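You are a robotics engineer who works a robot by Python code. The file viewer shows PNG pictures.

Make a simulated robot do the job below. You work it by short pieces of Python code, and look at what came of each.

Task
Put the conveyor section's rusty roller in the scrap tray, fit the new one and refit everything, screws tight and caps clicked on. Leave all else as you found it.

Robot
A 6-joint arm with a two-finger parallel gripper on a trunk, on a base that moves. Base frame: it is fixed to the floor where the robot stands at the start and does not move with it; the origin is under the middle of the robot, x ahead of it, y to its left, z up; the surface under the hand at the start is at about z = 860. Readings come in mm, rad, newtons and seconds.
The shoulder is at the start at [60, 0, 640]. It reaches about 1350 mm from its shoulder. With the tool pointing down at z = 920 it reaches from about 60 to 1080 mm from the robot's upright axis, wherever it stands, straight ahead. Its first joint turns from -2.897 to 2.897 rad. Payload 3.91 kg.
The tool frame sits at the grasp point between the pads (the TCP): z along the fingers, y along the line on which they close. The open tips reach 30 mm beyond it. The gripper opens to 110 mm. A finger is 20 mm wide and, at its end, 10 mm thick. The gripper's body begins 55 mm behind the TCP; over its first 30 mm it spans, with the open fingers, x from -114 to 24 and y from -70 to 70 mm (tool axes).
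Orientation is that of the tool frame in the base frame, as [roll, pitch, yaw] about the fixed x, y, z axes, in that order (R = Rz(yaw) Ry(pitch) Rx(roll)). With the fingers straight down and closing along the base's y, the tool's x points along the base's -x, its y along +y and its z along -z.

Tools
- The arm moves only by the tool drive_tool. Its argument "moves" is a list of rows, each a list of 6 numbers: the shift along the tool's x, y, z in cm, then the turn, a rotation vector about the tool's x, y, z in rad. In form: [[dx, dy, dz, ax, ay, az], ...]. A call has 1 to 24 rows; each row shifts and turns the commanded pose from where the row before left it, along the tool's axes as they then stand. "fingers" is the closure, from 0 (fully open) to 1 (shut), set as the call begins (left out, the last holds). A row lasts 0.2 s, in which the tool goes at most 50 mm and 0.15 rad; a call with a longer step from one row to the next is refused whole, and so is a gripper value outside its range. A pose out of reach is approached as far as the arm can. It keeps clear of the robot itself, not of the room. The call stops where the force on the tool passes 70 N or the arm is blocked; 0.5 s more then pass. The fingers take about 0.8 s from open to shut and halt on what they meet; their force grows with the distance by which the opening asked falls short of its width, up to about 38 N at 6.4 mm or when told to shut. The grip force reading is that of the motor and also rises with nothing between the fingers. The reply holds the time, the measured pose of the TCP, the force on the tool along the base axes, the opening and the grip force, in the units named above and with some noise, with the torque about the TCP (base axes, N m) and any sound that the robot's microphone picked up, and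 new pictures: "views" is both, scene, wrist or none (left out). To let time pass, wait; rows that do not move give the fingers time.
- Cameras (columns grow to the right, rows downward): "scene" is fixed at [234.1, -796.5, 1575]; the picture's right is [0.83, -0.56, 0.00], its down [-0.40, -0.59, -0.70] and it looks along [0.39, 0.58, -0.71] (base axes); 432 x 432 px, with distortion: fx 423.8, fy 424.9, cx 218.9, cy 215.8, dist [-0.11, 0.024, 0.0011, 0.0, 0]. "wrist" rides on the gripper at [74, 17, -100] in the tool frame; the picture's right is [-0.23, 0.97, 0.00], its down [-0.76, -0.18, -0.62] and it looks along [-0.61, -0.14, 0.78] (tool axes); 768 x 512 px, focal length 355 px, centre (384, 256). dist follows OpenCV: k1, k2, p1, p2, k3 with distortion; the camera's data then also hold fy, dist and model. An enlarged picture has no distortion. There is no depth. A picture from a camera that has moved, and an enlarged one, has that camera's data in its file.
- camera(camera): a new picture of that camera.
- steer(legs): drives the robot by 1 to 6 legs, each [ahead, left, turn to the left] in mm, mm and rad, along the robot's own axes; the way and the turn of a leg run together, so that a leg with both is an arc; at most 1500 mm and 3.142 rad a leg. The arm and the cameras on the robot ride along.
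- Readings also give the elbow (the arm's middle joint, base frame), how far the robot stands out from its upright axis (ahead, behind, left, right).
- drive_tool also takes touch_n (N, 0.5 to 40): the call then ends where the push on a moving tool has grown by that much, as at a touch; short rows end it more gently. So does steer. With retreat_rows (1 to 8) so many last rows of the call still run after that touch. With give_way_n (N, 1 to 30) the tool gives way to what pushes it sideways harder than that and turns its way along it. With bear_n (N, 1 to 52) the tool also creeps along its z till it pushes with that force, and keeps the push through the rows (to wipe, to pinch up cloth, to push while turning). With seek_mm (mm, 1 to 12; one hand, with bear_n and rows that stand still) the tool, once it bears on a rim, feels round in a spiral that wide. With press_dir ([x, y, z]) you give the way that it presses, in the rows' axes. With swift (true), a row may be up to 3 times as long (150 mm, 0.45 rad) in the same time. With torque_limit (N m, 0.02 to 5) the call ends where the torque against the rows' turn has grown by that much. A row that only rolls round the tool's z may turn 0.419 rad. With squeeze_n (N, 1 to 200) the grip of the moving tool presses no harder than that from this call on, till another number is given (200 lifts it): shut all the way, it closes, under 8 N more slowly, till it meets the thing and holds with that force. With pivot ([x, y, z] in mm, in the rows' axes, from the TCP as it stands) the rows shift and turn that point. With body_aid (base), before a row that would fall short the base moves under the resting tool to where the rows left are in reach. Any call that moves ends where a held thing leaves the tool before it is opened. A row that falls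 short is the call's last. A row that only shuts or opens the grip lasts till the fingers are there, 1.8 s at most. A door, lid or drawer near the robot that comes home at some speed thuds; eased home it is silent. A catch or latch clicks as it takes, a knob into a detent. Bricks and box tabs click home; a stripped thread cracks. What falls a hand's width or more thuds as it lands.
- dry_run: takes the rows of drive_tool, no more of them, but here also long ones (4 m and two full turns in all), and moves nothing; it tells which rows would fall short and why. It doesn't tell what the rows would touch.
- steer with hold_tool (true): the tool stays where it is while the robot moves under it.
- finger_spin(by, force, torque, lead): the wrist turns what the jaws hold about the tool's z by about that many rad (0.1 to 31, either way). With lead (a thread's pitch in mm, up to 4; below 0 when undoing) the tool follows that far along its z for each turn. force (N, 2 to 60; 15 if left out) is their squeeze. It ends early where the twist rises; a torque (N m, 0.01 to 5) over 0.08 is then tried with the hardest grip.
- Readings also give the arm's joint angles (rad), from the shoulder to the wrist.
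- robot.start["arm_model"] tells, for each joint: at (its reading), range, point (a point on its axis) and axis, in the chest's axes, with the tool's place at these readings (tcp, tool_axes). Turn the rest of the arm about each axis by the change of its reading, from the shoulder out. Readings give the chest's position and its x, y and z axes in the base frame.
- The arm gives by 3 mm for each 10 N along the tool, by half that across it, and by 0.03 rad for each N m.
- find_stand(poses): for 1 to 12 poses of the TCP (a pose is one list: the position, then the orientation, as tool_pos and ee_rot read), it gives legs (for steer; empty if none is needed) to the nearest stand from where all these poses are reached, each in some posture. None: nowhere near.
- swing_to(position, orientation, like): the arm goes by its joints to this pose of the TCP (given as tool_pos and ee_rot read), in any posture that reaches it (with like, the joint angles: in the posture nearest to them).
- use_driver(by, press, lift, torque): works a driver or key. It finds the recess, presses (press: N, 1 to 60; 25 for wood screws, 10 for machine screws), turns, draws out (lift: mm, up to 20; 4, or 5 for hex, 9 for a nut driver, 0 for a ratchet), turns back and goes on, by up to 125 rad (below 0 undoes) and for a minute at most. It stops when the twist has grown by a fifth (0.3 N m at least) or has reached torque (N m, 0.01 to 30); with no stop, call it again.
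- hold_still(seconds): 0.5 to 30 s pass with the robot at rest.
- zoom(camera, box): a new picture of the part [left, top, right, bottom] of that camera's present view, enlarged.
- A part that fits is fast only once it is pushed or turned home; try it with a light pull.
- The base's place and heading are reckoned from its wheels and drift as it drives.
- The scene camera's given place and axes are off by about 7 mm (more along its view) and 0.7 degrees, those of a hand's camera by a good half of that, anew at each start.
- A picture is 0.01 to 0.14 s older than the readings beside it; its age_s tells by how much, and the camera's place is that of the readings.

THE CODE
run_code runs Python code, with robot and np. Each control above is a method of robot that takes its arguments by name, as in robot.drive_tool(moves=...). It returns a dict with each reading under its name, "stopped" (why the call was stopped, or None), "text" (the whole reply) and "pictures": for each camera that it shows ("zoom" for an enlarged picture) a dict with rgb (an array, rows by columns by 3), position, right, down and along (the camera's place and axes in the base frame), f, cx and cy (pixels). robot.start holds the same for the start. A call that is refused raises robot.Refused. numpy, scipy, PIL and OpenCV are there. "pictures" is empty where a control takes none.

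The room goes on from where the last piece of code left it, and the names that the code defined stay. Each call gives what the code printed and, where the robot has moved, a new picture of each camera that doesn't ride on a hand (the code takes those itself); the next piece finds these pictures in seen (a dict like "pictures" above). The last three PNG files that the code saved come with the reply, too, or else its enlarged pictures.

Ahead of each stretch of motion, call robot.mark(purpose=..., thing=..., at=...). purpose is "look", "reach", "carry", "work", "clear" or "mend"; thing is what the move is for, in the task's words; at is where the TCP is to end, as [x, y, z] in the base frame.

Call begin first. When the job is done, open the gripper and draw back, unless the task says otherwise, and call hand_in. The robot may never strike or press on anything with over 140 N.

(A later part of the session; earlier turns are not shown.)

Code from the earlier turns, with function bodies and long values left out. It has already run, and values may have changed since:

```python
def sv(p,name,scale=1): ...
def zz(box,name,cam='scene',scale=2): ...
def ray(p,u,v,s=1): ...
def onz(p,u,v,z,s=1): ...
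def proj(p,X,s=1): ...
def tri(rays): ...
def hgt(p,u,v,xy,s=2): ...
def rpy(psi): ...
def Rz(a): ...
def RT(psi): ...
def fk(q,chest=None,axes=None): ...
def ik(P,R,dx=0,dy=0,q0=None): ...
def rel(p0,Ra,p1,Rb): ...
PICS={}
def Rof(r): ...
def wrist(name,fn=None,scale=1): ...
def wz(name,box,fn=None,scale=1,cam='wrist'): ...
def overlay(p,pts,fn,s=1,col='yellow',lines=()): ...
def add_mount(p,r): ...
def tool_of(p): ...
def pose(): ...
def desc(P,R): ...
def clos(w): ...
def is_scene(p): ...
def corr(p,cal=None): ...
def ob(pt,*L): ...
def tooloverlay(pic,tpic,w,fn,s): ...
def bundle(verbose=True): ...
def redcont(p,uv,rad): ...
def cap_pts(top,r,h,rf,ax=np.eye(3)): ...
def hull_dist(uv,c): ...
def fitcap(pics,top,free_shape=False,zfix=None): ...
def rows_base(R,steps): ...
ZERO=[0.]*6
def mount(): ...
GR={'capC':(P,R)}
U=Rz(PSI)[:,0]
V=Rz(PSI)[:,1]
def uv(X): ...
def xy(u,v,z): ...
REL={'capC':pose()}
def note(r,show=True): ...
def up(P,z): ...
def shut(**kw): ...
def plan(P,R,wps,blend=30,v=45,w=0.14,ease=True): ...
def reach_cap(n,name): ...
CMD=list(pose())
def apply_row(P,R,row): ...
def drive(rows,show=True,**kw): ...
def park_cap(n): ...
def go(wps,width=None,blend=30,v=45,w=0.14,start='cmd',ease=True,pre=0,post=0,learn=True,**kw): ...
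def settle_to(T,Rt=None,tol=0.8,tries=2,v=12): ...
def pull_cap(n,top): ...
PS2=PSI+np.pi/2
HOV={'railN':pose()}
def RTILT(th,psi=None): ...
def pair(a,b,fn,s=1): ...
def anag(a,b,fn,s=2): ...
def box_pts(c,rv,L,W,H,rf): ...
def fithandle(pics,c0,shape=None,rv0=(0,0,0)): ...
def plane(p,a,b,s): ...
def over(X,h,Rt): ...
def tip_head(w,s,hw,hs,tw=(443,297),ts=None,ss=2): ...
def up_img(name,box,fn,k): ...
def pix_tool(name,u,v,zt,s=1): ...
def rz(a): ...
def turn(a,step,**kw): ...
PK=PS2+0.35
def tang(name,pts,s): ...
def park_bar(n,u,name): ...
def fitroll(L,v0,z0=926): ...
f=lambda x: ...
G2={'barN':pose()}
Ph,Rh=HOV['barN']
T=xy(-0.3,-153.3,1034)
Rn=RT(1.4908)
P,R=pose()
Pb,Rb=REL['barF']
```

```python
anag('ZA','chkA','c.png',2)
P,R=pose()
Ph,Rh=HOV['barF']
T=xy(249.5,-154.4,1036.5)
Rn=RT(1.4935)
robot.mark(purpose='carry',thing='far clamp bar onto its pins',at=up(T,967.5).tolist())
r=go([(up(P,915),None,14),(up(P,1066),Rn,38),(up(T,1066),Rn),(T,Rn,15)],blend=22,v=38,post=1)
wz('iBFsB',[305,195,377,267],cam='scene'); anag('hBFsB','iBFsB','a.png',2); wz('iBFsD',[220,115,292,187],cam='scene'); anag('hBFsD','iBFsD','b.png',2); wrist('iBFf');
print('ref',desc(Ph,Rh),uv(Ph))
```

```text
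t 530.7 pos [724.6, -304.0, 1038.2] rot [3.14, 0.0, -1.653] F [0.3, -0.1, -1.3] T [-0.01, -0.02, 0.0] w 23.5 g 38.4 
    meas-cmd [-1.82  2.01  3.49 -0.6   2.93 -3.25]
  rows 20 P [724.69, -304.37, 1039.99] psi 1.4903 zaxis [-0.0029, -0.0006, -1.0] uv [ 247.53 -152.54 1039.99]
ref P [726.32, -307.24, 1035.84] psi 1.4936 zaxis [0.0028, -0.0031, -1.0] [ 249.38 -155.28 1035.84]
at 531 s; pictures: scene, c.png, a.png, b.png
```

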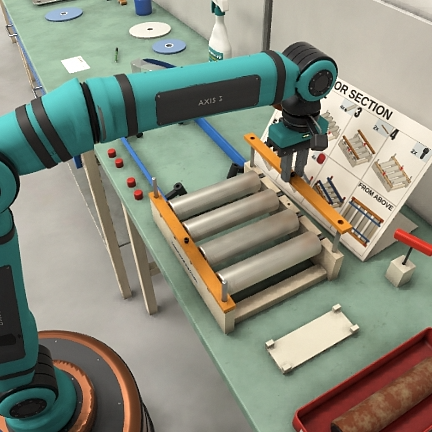

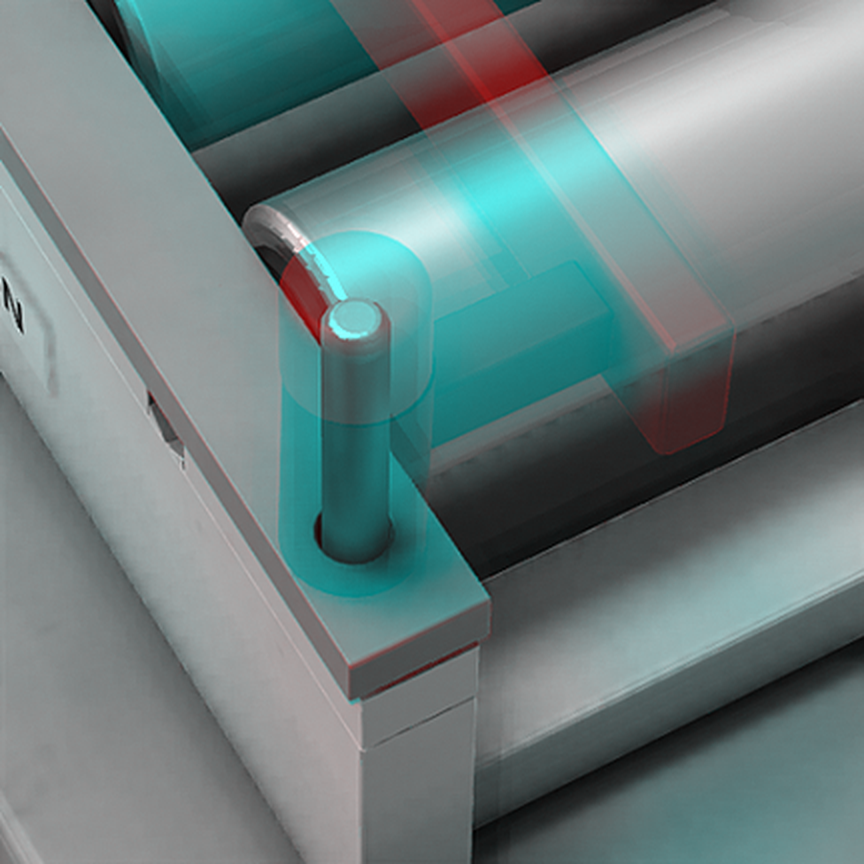

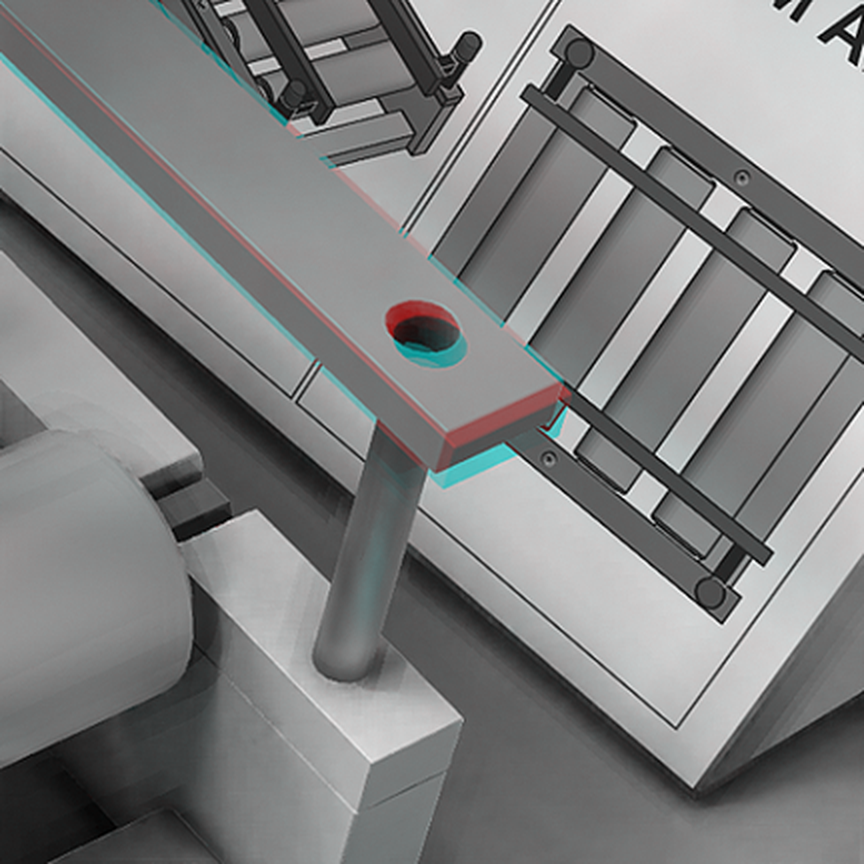

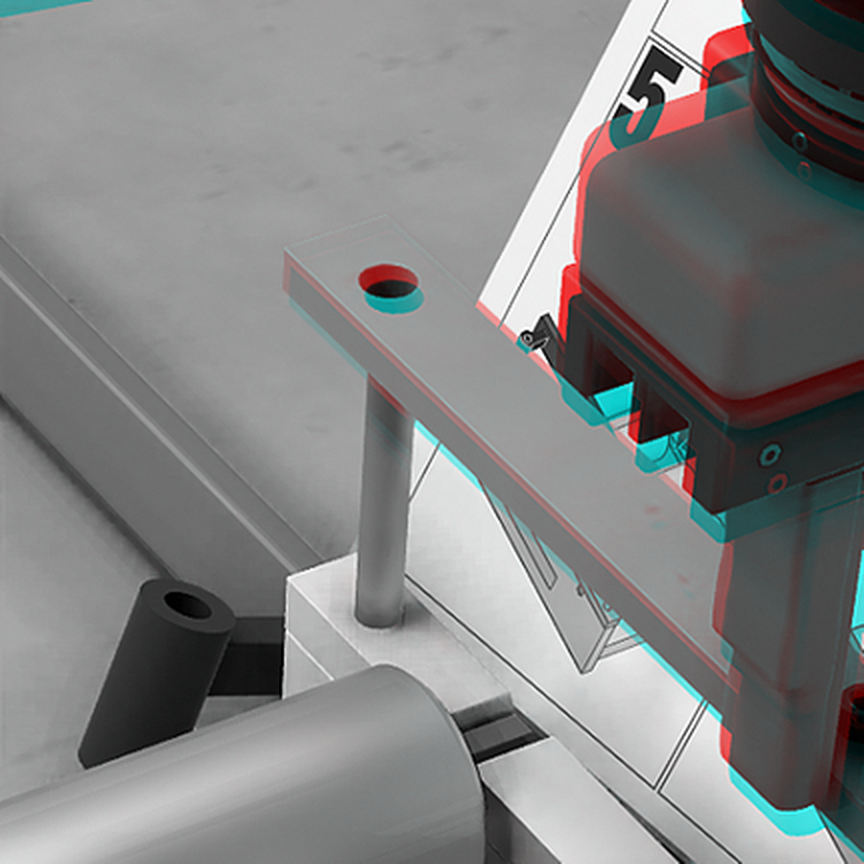

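```python
r=go([(up(T,1034.5),Rn)],v=4,learn=False,ease=False)
wz('iBFsB',[305,195,377,267],cam='scene'); anag('hBFsB','iBFsB','a.png',2); wz('iBFsD',[220,115,292,187],cam='scene'); anag('hBFsD','iBFsD','b.png',2);
```

```text
t 531.3 pos [725.8, -304.5, 1035.2] rot [3.14, 0.0, -1.653] F [-0.7, -0.5, -2.8] T [0.02, 0.02, 0.01] w 23.5 g 38.2 
    meas-cmd [-1.68  1.11  1.23  1.6   3.84 -3.73]
  rows 1 P [724.83, -305.26, 1035.73] psi 1.4898 zaxis [-0.0038, 0.0016, -1.0] uv [ 247.74 -153.42 1035.73]
at 531 s; pictures: scene, a.png, b.png
```

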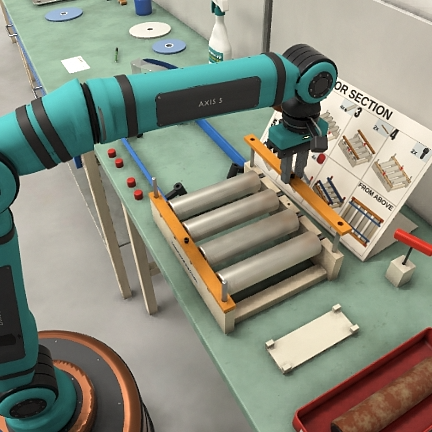

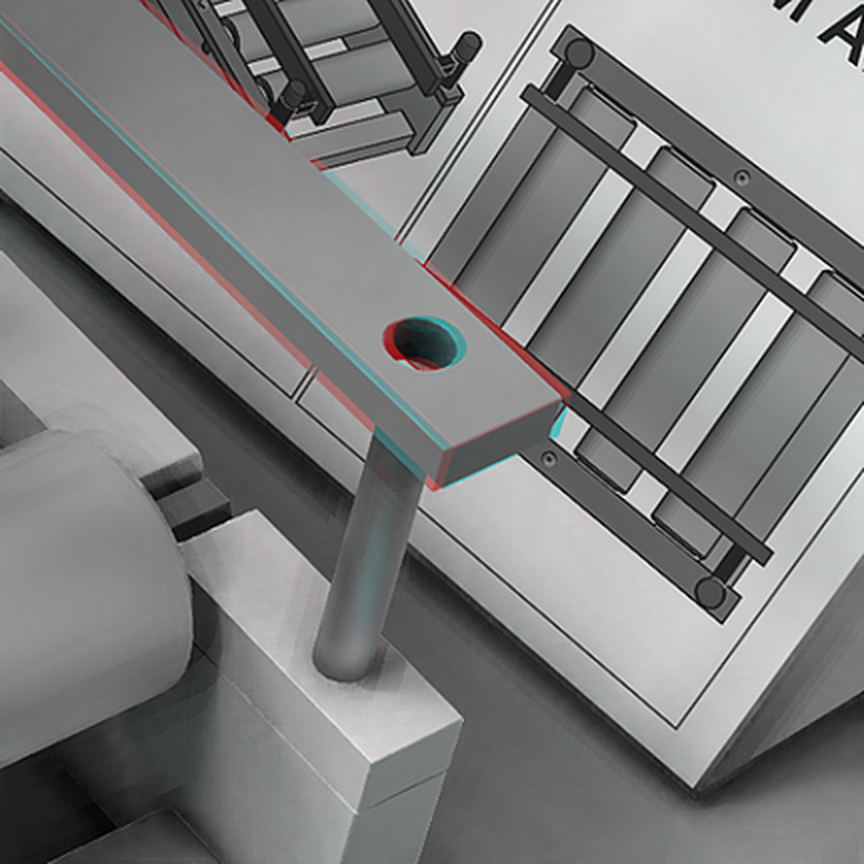

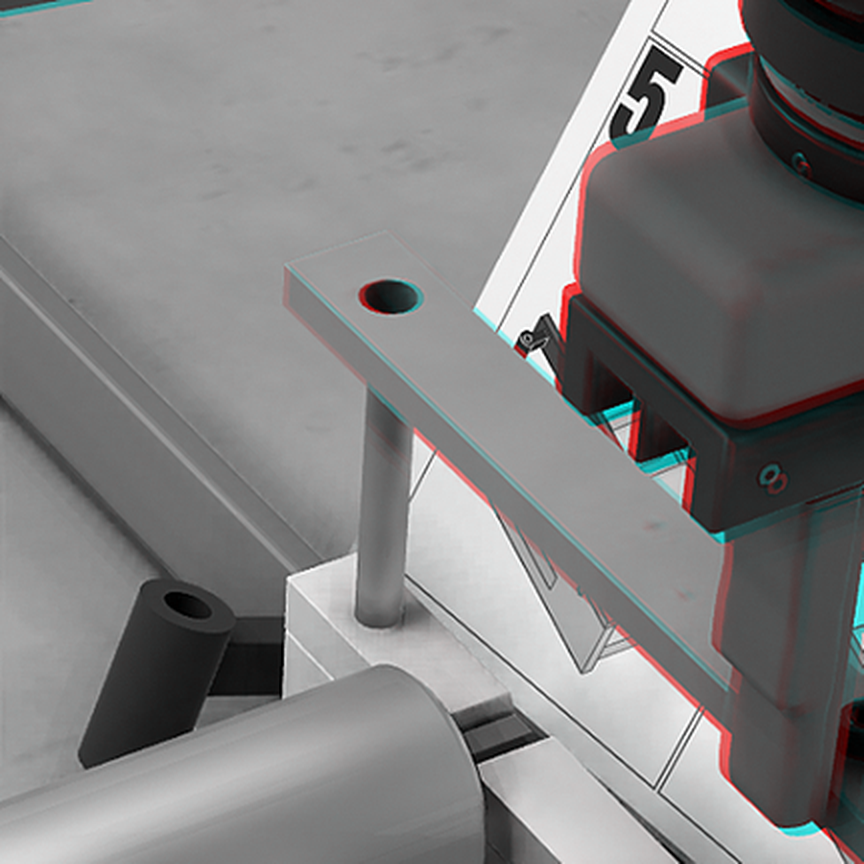

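```python
rows=rows_base(CMD[1],[U*1.2+V*-.2+[0,0,-1.2]]+[[0,0,-2]]*5+[[0,0,-5]]*9+[[0,0,-2.3]]*2+[[0,0,-1.4]]*7)
rows[0][5]=-0.002
r=drive(rows,touch_n=5)
P,R=pose(); print(desc(P,R),uv(P))
wz('sBFsB',[295,210,367,282],'a.png',2,cam='scene'); wz('sBF',[270,100,510,260],'b.png',1.5); anag('ZB','sBFsB','c.png',2)
```

```text
t 536.7 pos [726.1, -306.7, 968.8] rot [-3.141, 0.003, -1.646] F [0.1, 0.0, -2.1] T [0.0, -0.01, 0.01] w 23.5 g 38.3 STOP
   > stopped in row 24: the force on the tool changed by as much as was asked; the commanded pose now lies on the row's line, as far along as the tool got
    meas-cmd [-0.86 -0.48  0.    3.26  2.21  0.76]
P [726.83, -307.15, 968.19] psi 1.4963 zaxis [-0.0022, 0.0033, -1.0] [ 249.88 -155.15  968.19]
at 537 s; pictures: scene, a.png, b.png, c.png
```

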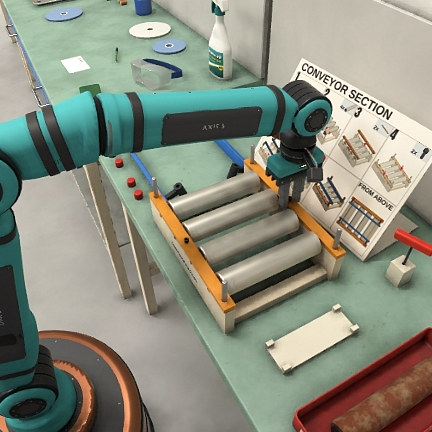

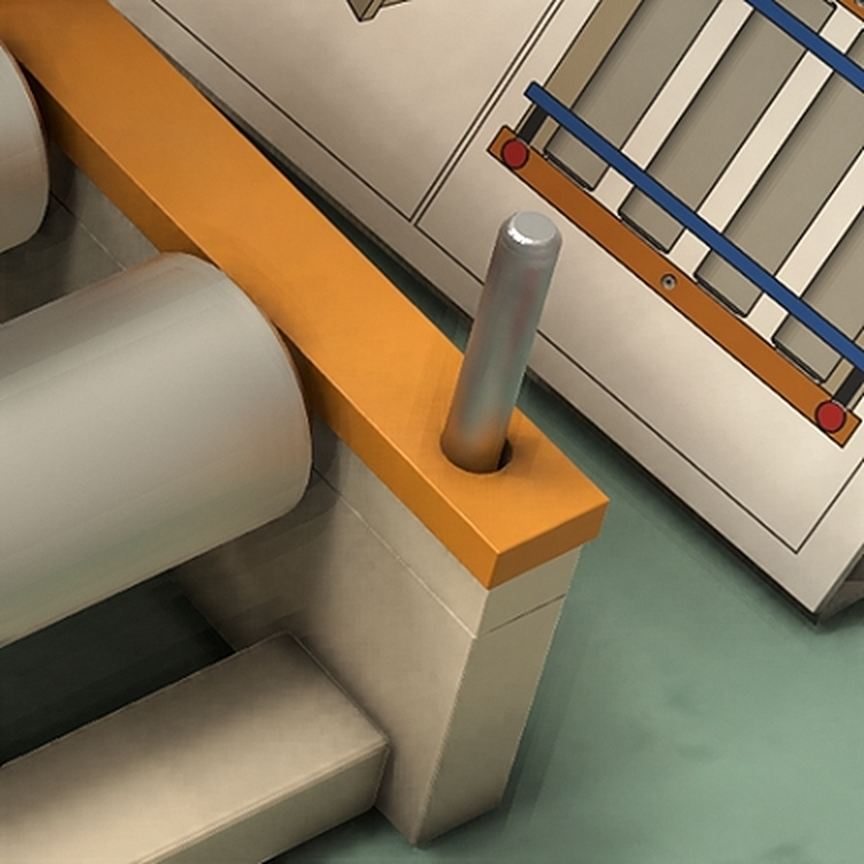

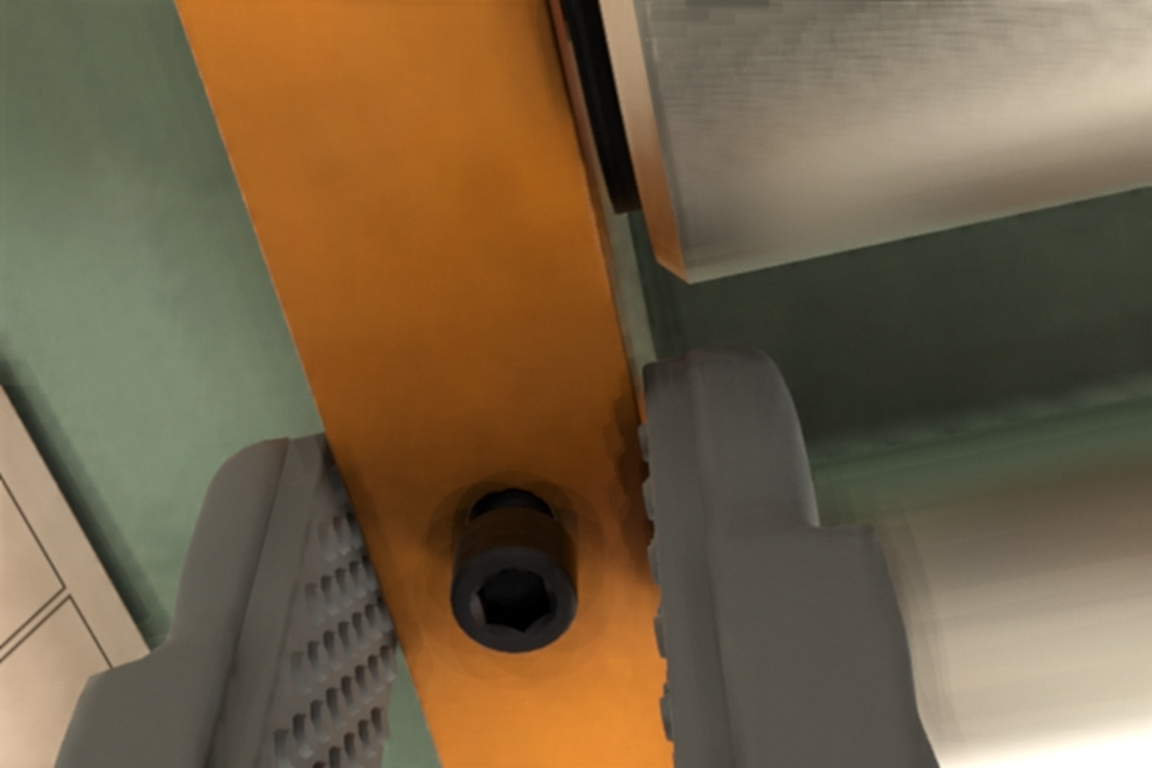

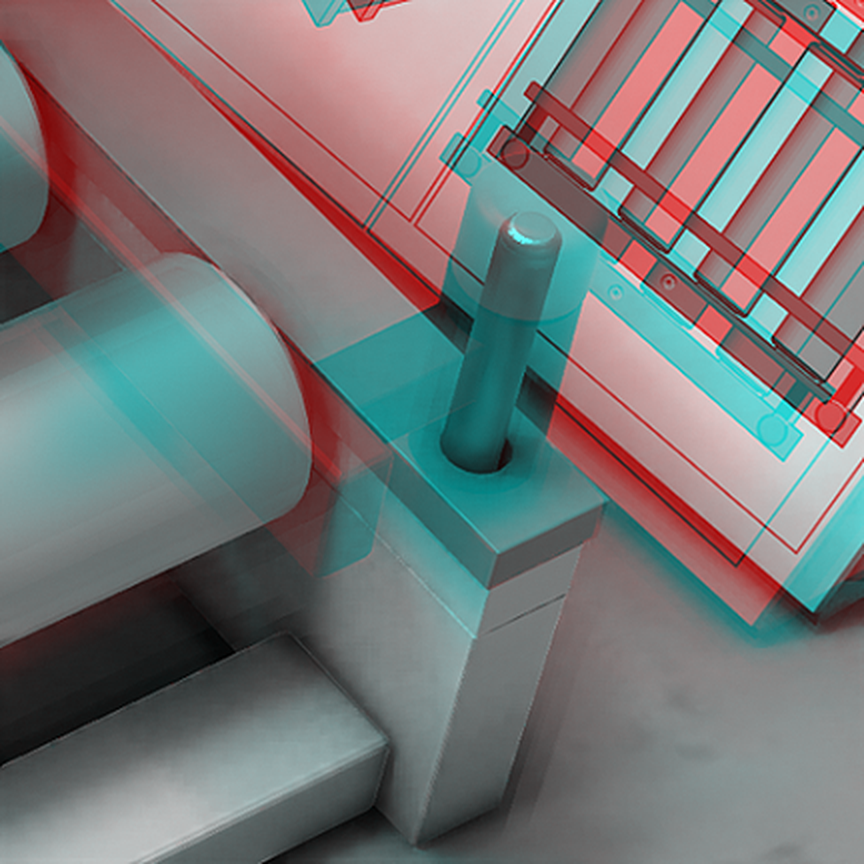

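```python
P,R=pose()
T=xy(249.4,-155,979.3)
robot.mark(purpose='reach',thing='far screw head',at=T.tolist())
r=go([(T,RT(PS2))],width=29,pre=1,v=6,learn=False)
wz('tF0',[320,140,440,220],'a.png',1.5); wz('tF0s',[270,170,310,210],'b.png',1.5,cam='scene');
```

```text
t 538.2 pos [725.2, -307.3, 978.1] rot [3.141, 0.003, -1.646] F [-0.9, -0.2, 0.4] T [0.01, 0.01, 0.01] w 28.6 g 0.1 
    meas-cmd [-1.82  0.36 -0.3   2.86  4.63  2.63]
  rows 5 P [724.55, -306.6, 979.0] psi 1.4954 zaxis [-0.0046, 0.0029, -1.0] uv [ 247.56 -154.79  979.  ]
at 538 s; pictures: scene, a.png, b.png
```

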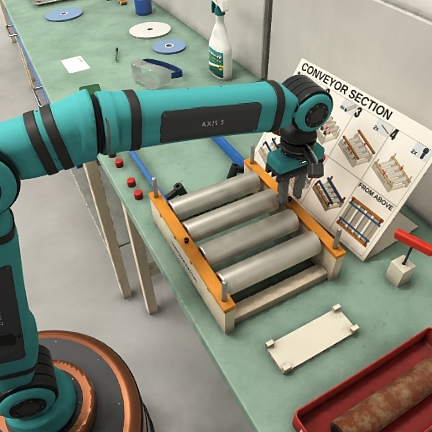

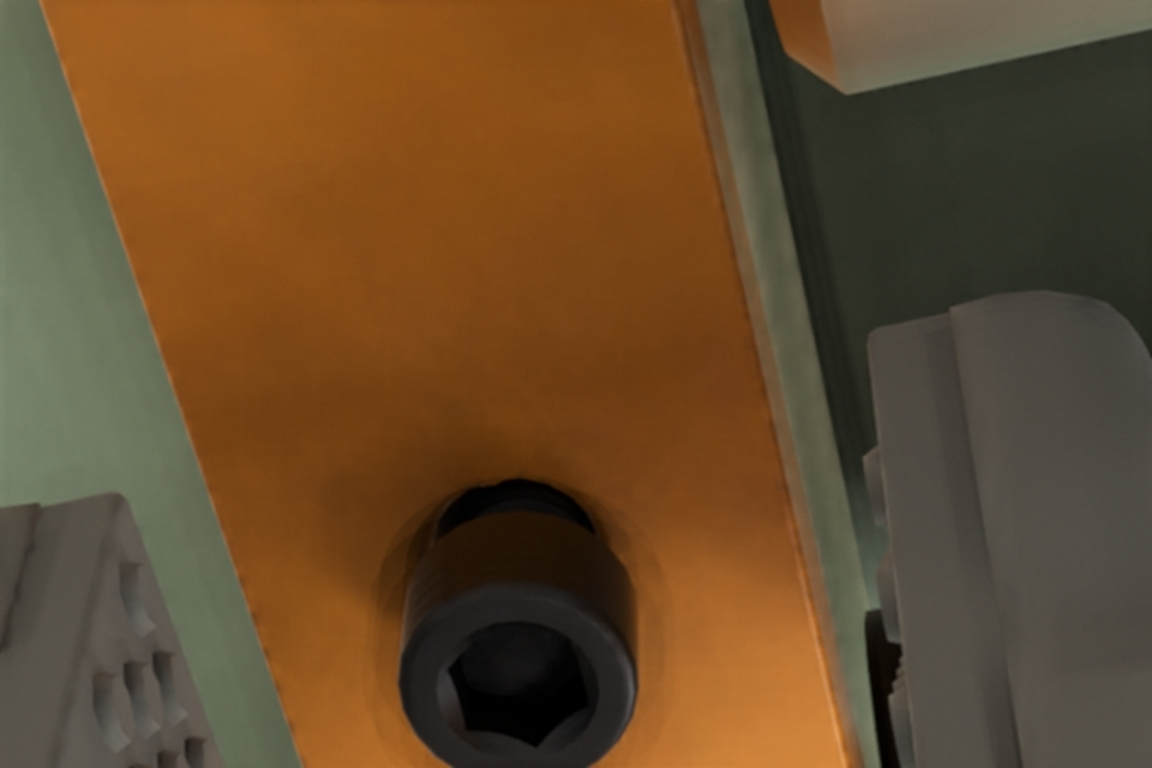

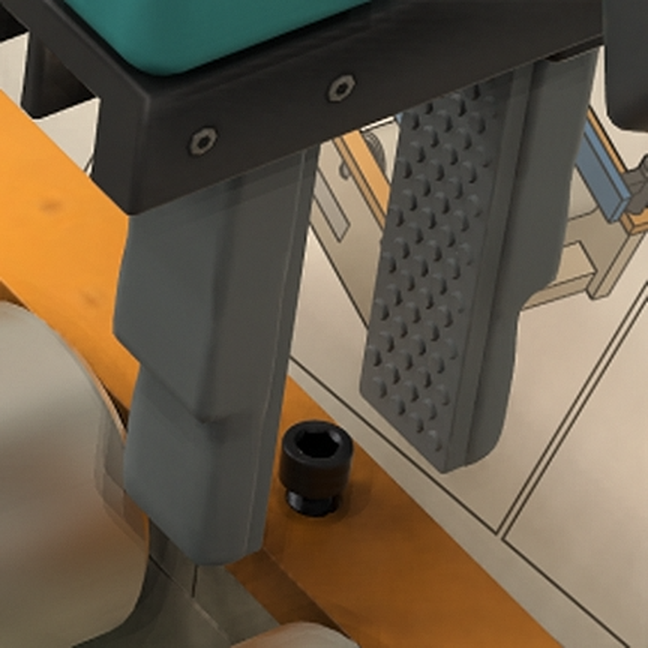

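```python
H,e=tri([ray(corr(PICS['tF0']),518,685,1.5),ray(corr(PICS['tF0s']),317,440,1.5)]); P,R=pose()
ht=R.T@(H-P); print(uv(H),e,ht)
d=R@np.array([ht[0],ht[1],0])
r=drive(rows_base(CMD[1],[d*.7+[0,0,-.3]]),fingers=clos(18)); print(uv(pose()[0]))
robot.mark(purpose='work',thing='run in far screw',at=(pose()[0]+[0,0,-5]).tolist())
r=note(robot.finger_spin(by=31,force=15,lead=1.0))
P,R=pose(); print(desc(P,R),uv(P))
wz('tF1',[320,140,440,220],'a.png',1.5); wz('tF1s',[270,170,310,210],'b.png',1.5,cam='scene');
```

```text
[ 248.64 -154.78  953.43] [0.04794899499835431, 0.047948994998504434] [ 0.06 -1.2  25.57]
t 539.2 pos [724.2, -306.2, 978.1] rot [-3.139, -0.001, -1.645] F [0.8, -0.9, -0.4] T [0.0, 0.01, 0.03] w 17.9 g 0.0 
    meas-cmd [-2.36  1.12 -0.34 -0.54 -4.3   2.66]
[ 247.8  -154.1   978.66]
t 604.7 pos [726.5, -307.5, 973.7] rot [-3.137, -0.001, 0.429] F [0.7, 0.0, -0.5] T [-0.02, 0.04, -0.01] w 15.4 g 0.0 
   > mean force: [-0.3, -0.17, -0.38]
   > fingers rolled: 23.038
   > strokes: 8
P [726.6, -306.9, 973.9] psi -2.7131 zaxis [0.0009, 0.002, -1.0] [ 249.63 -154.92  973.9 ]
at 605 s; pictures: scene, a.png, b.png
```

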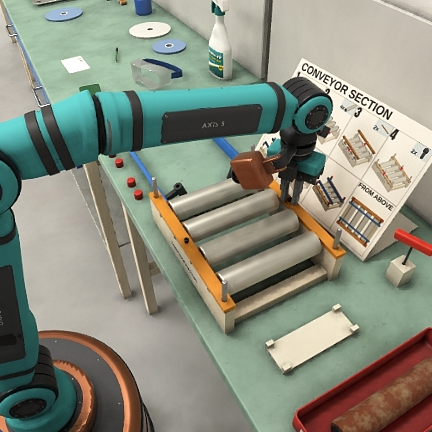

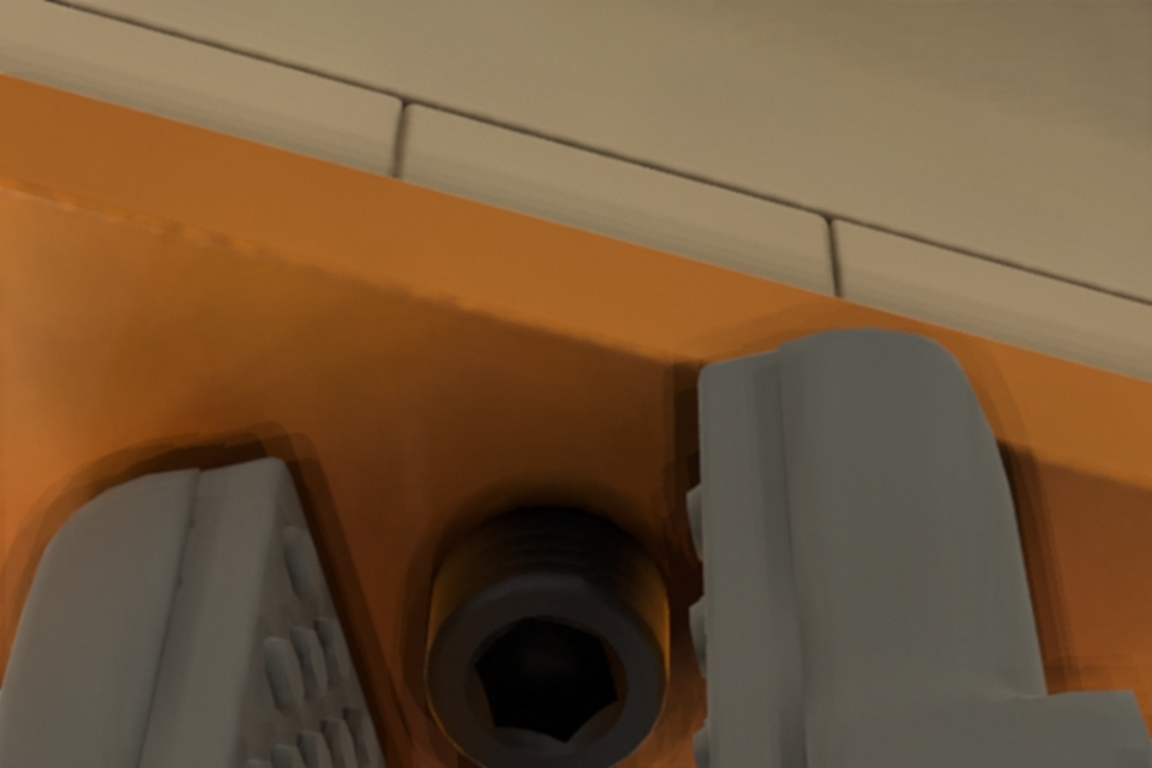

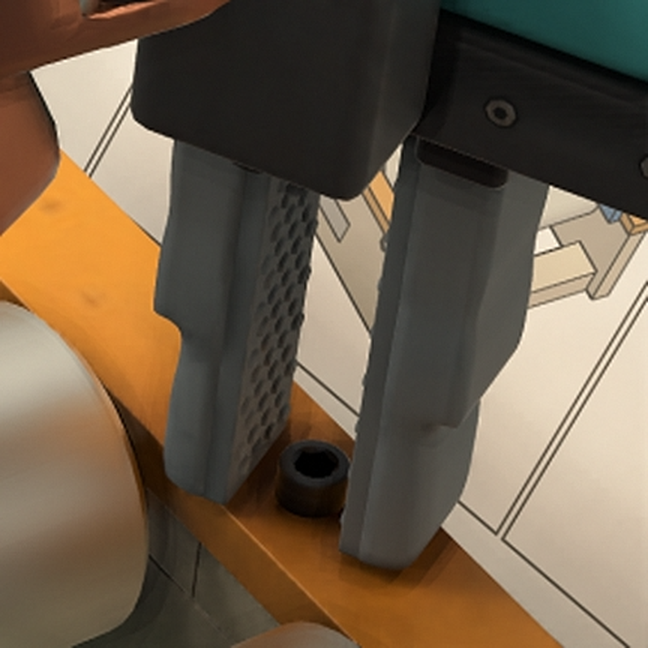

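```python
CMD[0],CMD[1]=pose()
P,R=pose()
T=xy(-0.3,-154.3,979)
robot.mark(purpose='reach',thing='near screw head',at=T.tolist())
r=go([(up(P,990),None,10),(up(P,1025),RT(-2.3),25),(xy(125,-154.5,1030),RT(-1.1)),(up(T,1025),RT(0.1)),(up(T,992),RT(0.43),15)],width=19,blend=15,w=0.147,post=1)
wz('tN0',[320,130,440,210],'a.png',1.5); wz('tN0s',[168,214,208,254],'b.png',1.5,cam='scene'); wz('chkF',[274,176,306,208],cam='scene'); anag('sF1s','chkF','c.png',1.5)
```

```text
meas-cmd [-2.58 -2.08  1.08 -2.58  3.74  3.97]
t 610.9 pos [477.2, -287.3, 991.2] rot [-3.137, -0.006, -2.709] F [-0.3, 0.0, 0.5] T [0.01, 0.03, 0.01] w 19.4 g 0.0 
    meas-cmd [-0.86 -0.46  0.2  -4.09  5.87  4.5 ]
  rows 27 P [476.61, -287.26, 992.2] psi 0.4345 zaxis [-0.0059, -0.0041, -1.0] uv [  -1.13 -154.82  992.2 ]
at 611 s; pictures: scene, a.png, b.png, c.png
```

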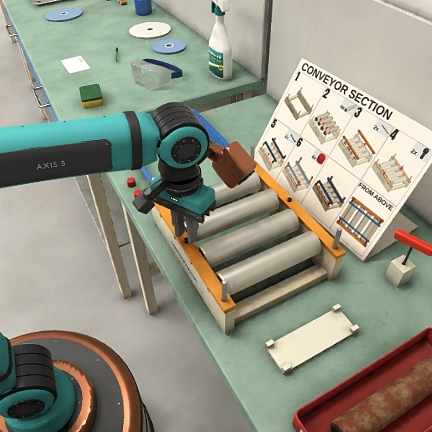

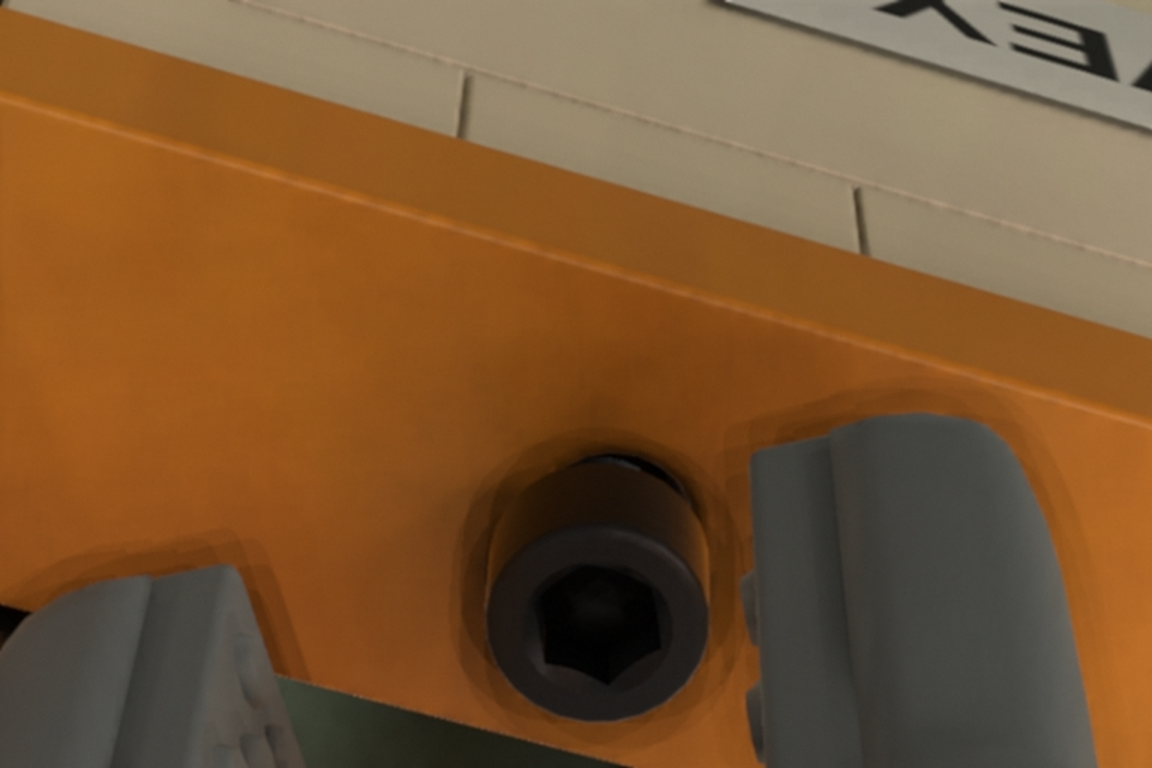

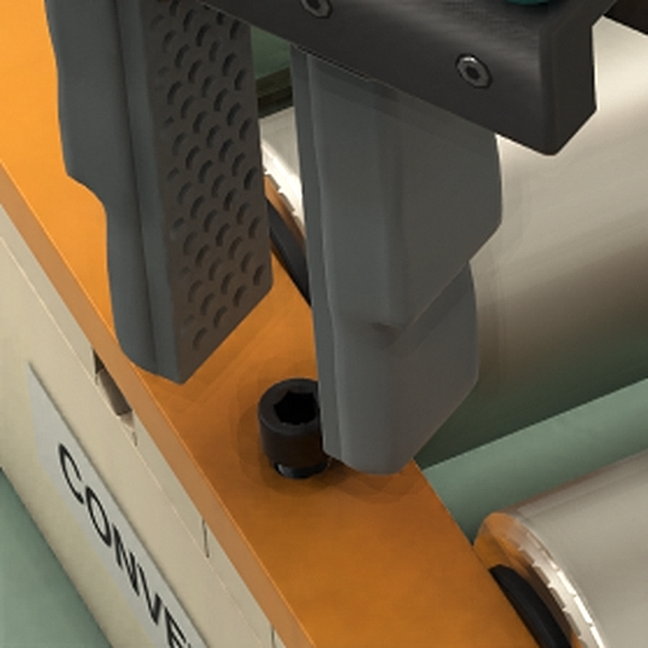

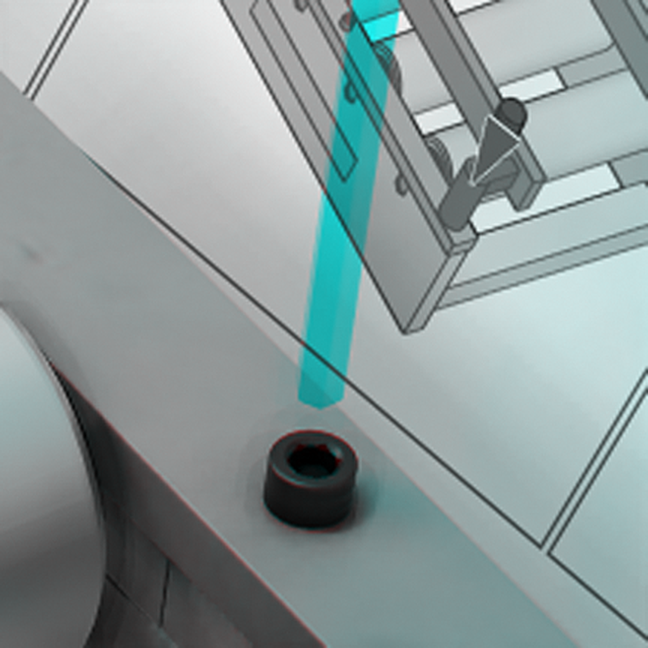

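```python
H,e=tri([ray(corr(PICS['tN0']),598,622,1.5),ray(corr(PICS['tN0s']),296,406,1.5)]); P,R=pose()
ht=R.T@(H-P); print(uv(H),e,ht)
T=np.array([H[0],H[1],H[2]+25.6])+R[:,2]*[-25.6,-25.6,0]
T[:2]=0.5*T[:2]+0.5*xy(-0.1,-154.3,0)[:2]
r=go([(T,RT(0.432))],v=6,learn=False,touch_n=4)
wz('tN1',[320,140,440,220],'b.png',1.2)
P,R=pose(); print('head in tool',R.T@(H-P))
assert not r['stopped'] and np.linalg.norm((R.T@(H-P))[:2])<2.2
robot.mark(purpose='work',thing='run in near screw',at=(pose()[0]+[0,0,-5]).tolist())
r=note(robot.finger_spin(by=31,force=15,lead=1.0))
P,R=pose(); print(desc(P,R),uv(P))
wz('tN2',[320,140,440,220],'a.png',1.2); wz('tN2s',[172,218,204,250],cam='scene'); anag('sN1s','tN2s','c.png',1.5)
```

```text
[  -0.48 -152.84  951.26] [0.02500683070485116, 0.02500683070486806] [-1.82  1.47 40.93]
t 612.6 pos [477.3, -286.4, 976.2] rot [-3.139, -0.006, -2.709] F [-0.4, 0.2, 0.5] T [-0.02, -0.01, 0.02] w 19.4 g 0.0 
    meas-cmd [-1.14  0.58 -0.21 -3.42  5.28  1.77]
  rows 6 P [476.48, -285.45, 976.66] psi 0.4338 zaxis [-0.0053, -0.0034, -1.0] uv [  -1.4  -153.02  976.66]
head in tool [-1.05 -0.26 25.39]
t 676.4 pos [476.3, -286.0, 973.5] rot [3.125, -0.001, 0.402] F [-0.7, -0.7, -0.2] T [0.05, -0.01, 0.04] w 15.6 g 0.0 
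   > mean force: [-0.18, 0.02, -0.19]
   > fingers rolled: 21.991
   > strokes: 8
P [476.84, -286.91, 973.9] psi -2.7422 zaxis [0.0054, -0.0148, -0.9999] [  -0.93 -154.45  973.9 ]
at 676 s; pictures: scene, b.png, a.png, c.png
```

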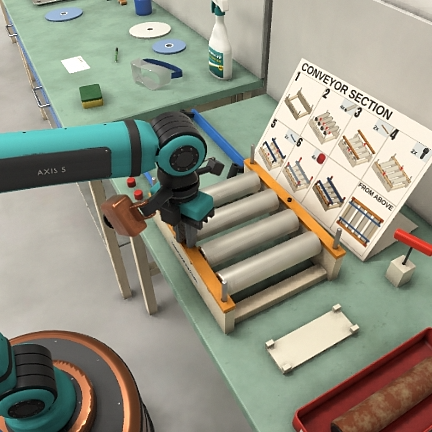

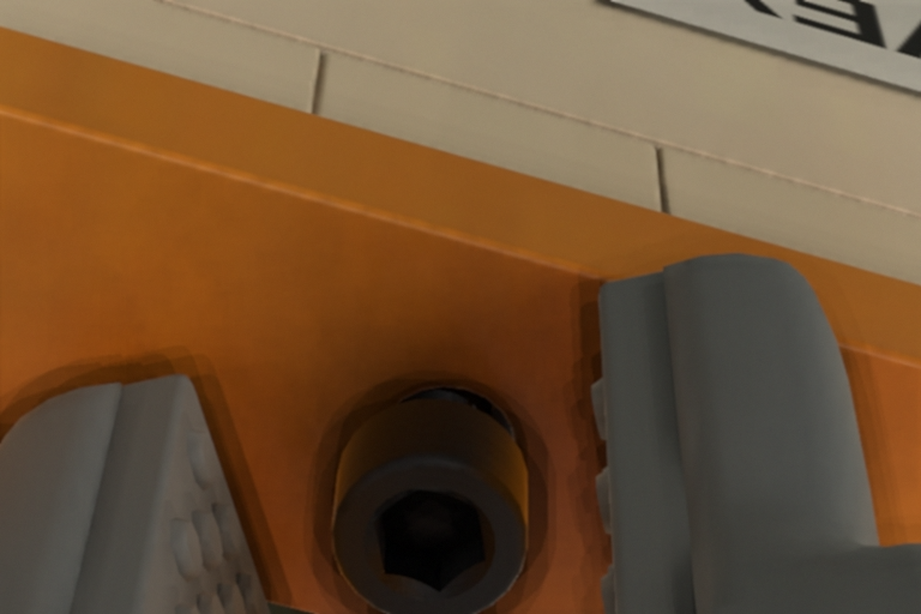

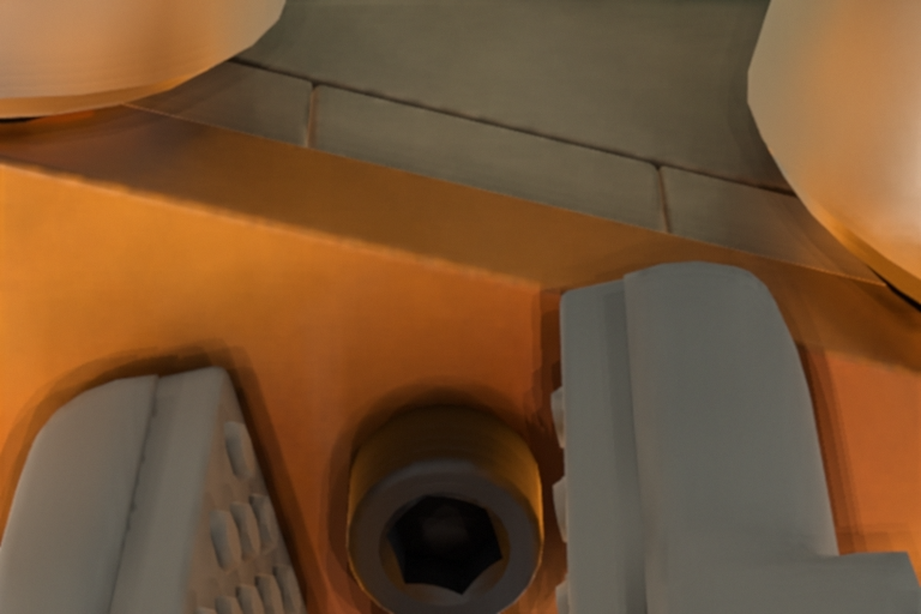

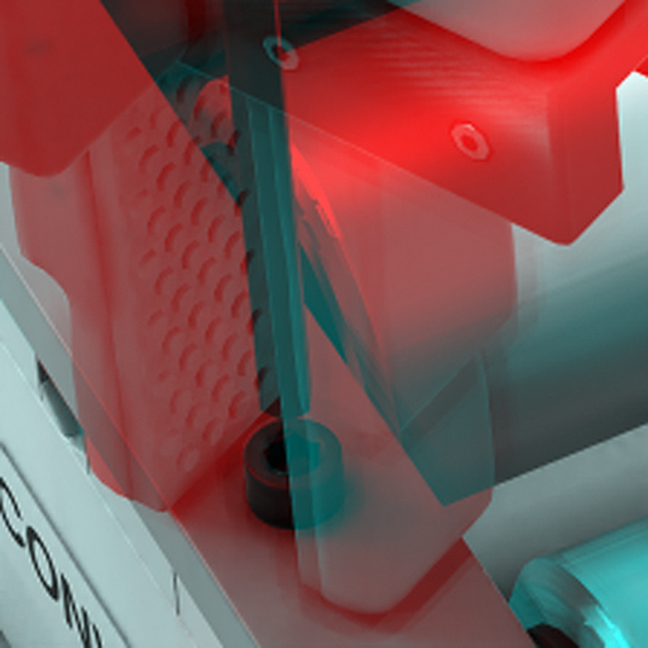

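```python
wz('K3',[368,218,432,292],cam='scene')
CMD[0],CMD[1]=pose()
P,R=pose()
PK2=PK-np.pi
T=xy(369.5,-396,977.5)
robot.mark(purpose='reach',thing='hex key',at=T.tolist())
r=go([(up(P,990),None,10),(up(P,1062),RT(-2.55),32),(xy(200,-290,1075),RT(-1.95)),(up(T,1070),RT(PK2)),(up(T,1030),None,22)],width=19,blend=30,post=1)
wrist('k5f','a.png',1.5); wz('k5',[240,70,540,270]); wz('chkN',[172,218,204,250],cam='scene'); anag('sN1s','chkN','c.png',1.5)
hx=fithandle(['K3','k5'],xy(369.5,-396,977),shape=[78.7,15,19,4.3],rv0=(0,0,0.35))
```

```text
t 680.5 pos [827.8, -554.9, 1029.1] rot [-3.14, -0.005, 1.846] F [0.7, 0.0, -0.1] T [0.01, 0.01, -0.02] w 18.6 g 0.0 
    meas-cmd [0.59 0.66 0.06 3.16 0.18 2.3 ]
  rows 19 P [827.91, -555.93, 1030.06] psi -1.2965 zaxis [-0.0002, 0.0032, -1.0] uv [ 370.03 -395.3  1030.06]
[ 367.07 -396.03  977.47] rot(u,v,z) mrad [-19.65  89.89 349.37] [] res 0.11214953029282897
at 681 s; pictures: scene, a.png, c.png
```

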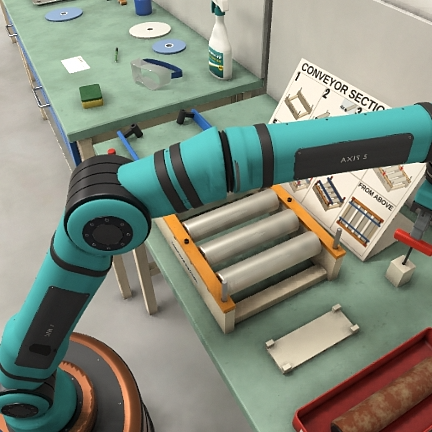

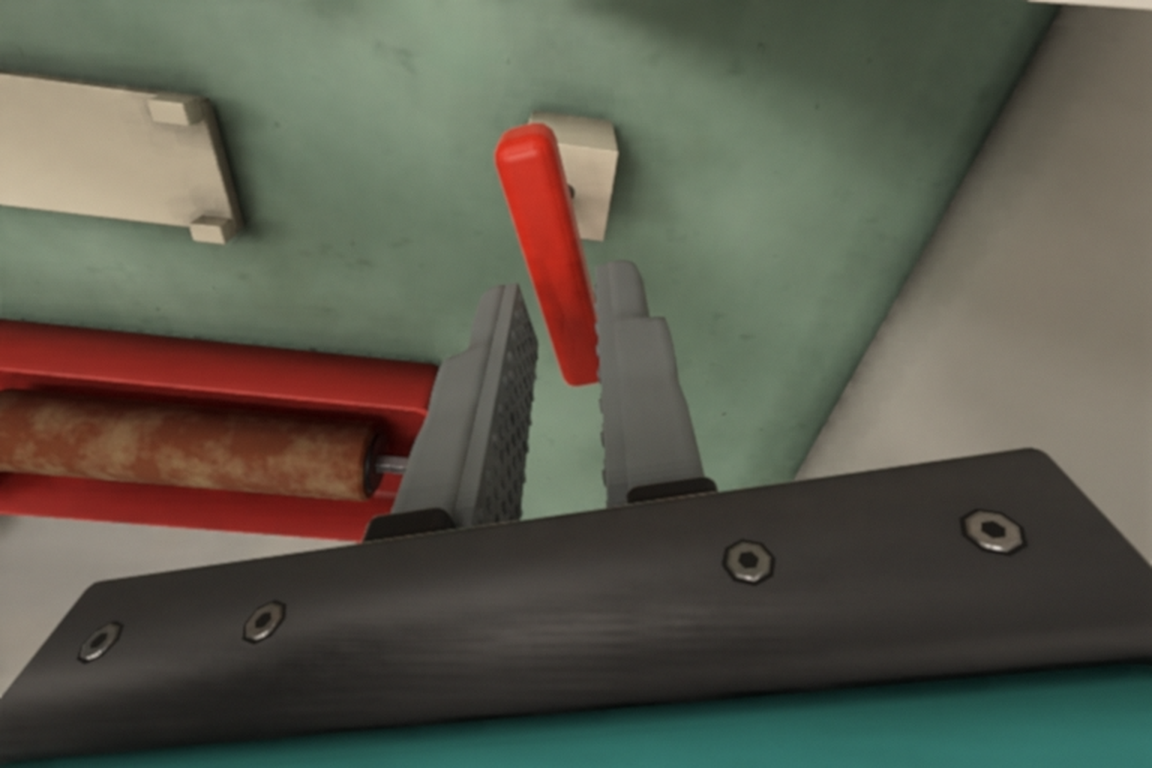

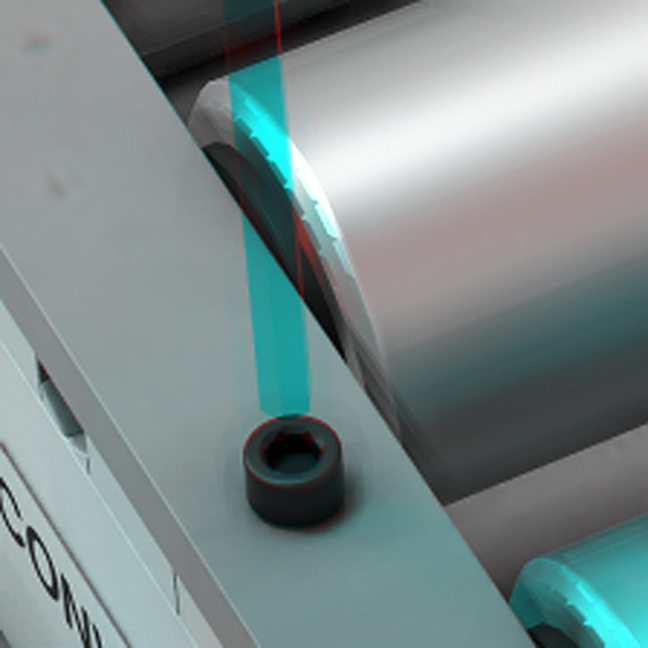

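```python
P,R=pose(); print(desc(P,R),uv(P))
wrist('k2','a.png',1)
wz('k2s',[372,200,432,290],'b.png',1,cam='scene')
print([k for k in PICS.keys()])
print({k:(uv(v[0]) if isinstance(v,(tuple,list)) and len(v)==2 else v) for k,v in GR.items()})
```

```text
P [827.91, -555.93, 1030.06] psi -1.2965 zaxis [-0.0002, 0.0032, -1.0] [ 370.03 -395.3  1030.06]
['w1', 'fl', 'fr', 'w1D', 'w2', 'w2C', 'w2F', 's2F', 'w0', 'ZA', 'ZB', 'ZC', 'ZD', 'ZS', 'ZK', 'ZR', 'ZT', 'ZW', 'ZM', 'w3C', 's3F', 'w4C', 'w5C', 's5F', 'w6', 'wD1', 'wD1f', 'gD', 'pD', 'rD', 'wB1', 'wB1f', 'gB', 'pB', 'rB', 'wA1', 'wA1f', 'gA', 'pA', 'rA', 'r1f', 'r1', 'r1s', 'gRNf', 'gRN', 'gRNsA', 'gRNsC', 'hRNsA', 'hRNsC', 'hRN', 'hRNf', 'kRNs', 'relRNf', 'relRN0', 'relRN0w', 'relRN1', 'relRN1w', 'r2f', 'r2', 'gRFf', 'gRF', 'gRFsB', 'gRFsD', 'hRFsB', 'hRFsD', 'hRF', 'hRFf', 'relRFf', 'relRF0', 'relRF1', 'K2', 'k1f', 'k1', 'k1b', 'k2', 'k2s', 'k2s2', 'k2f', 'chkB', 'chkW', 'chkD', 'k3', 'k3s', 'k4', 'k4s', 'k4z', 'k4sz', 'sF1', 'sF1s', 'icon', 'sF2', 'sF3', 'sF3s', 'sF4', 'sF4s', 'sF5', 'sF5s', 'sF6', 'sF6s', 'sF7', 'sF7s', 'sF8', 'sF8s', 'sF9s', 'sF10', 'sF10s', 'sN1', 'sN1s', 'sN2', 'sN2s', 'sN3', 'sN3s', 'sN4s', 'kb1', 'kb1s', 'kb2', 'kb2s', 'kb3s', 'f1', 'keyback', 'f1s', 'f2', 'f2s', 'f3', 'f3s', 'f4', 'f4s', 'f5', 'bF0', 'bF1', 'gBF', 'gBFsB', 'hBFsB', 'hBFsD', 'hBF', 'hBFf', 'hBFz', 'hBFs', 'hBFs2', 'relbarF', 'relBFs', 'n1', 'n1s', 'n2', 'n30', 'n31', 'bN1', 'gBN', 'gBNsA', 'hBNsA', 'hBNsC', 'hBN', 'hBNf', 'hBNs1', 'hBNs2', 'relbarN', 'slotN', 'axNew', 'slotF', 'axNewF', 'tray', 'ro0', 'ro1', 'gOld', 'gOldN', 'gOldF', 'hOldN', 'hOldF', 'hOld', 'trayS', 'trayW', 'trayS2', 'nr1', 'gNew', 'gNewN', 'iNewN', 'iNewF', 'iNew', 'sNewN', 'sNewF', 'nrN', 'nrF', 'rbN1', 'rbN2', 'iBNsA', 'iBNsC', 'iBNf', 'sBNsA', 'sBN', 'chkA',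 'rbF2', 'iBFsB', 'iBFsD', 'iBFf', 'sBFsB', 'sBF', 'tF0', 'tF0s', 'tF1', 'tF1s', 'tN0', 'tN0s', 'chkF', 'tN1', 'tN2', 'tN2s', 'K3', 'k5f', 'k5', 'chkN']
{'capC': array([  -1.46,    0.63, 1021.24]), 'capD': array([ 251.46,    0.31, 1019.17]), 'capB': array([ 248.94, -309.88, 1020.1 ]), 'capA': array([   0.13, -309.1 , 1019.19]), 'railN': array([  46.56, -153.46,  996.54]), 'railF': array([ 202.98, -153.72,  997.83]), 'key': array([ 366.78, -394.07,  978.41]), 'barF': array([ 249.77, -155.9 ,  966.4 ]), 'barN': array([  -0.74, -152.75,  964.93]), 'old': array([ 122.6 , -192.44,  941.78]), 'new': array([ 122.46, -419.34,  907.7 ])}
at 681 s; pictures: a.png, b.png
```

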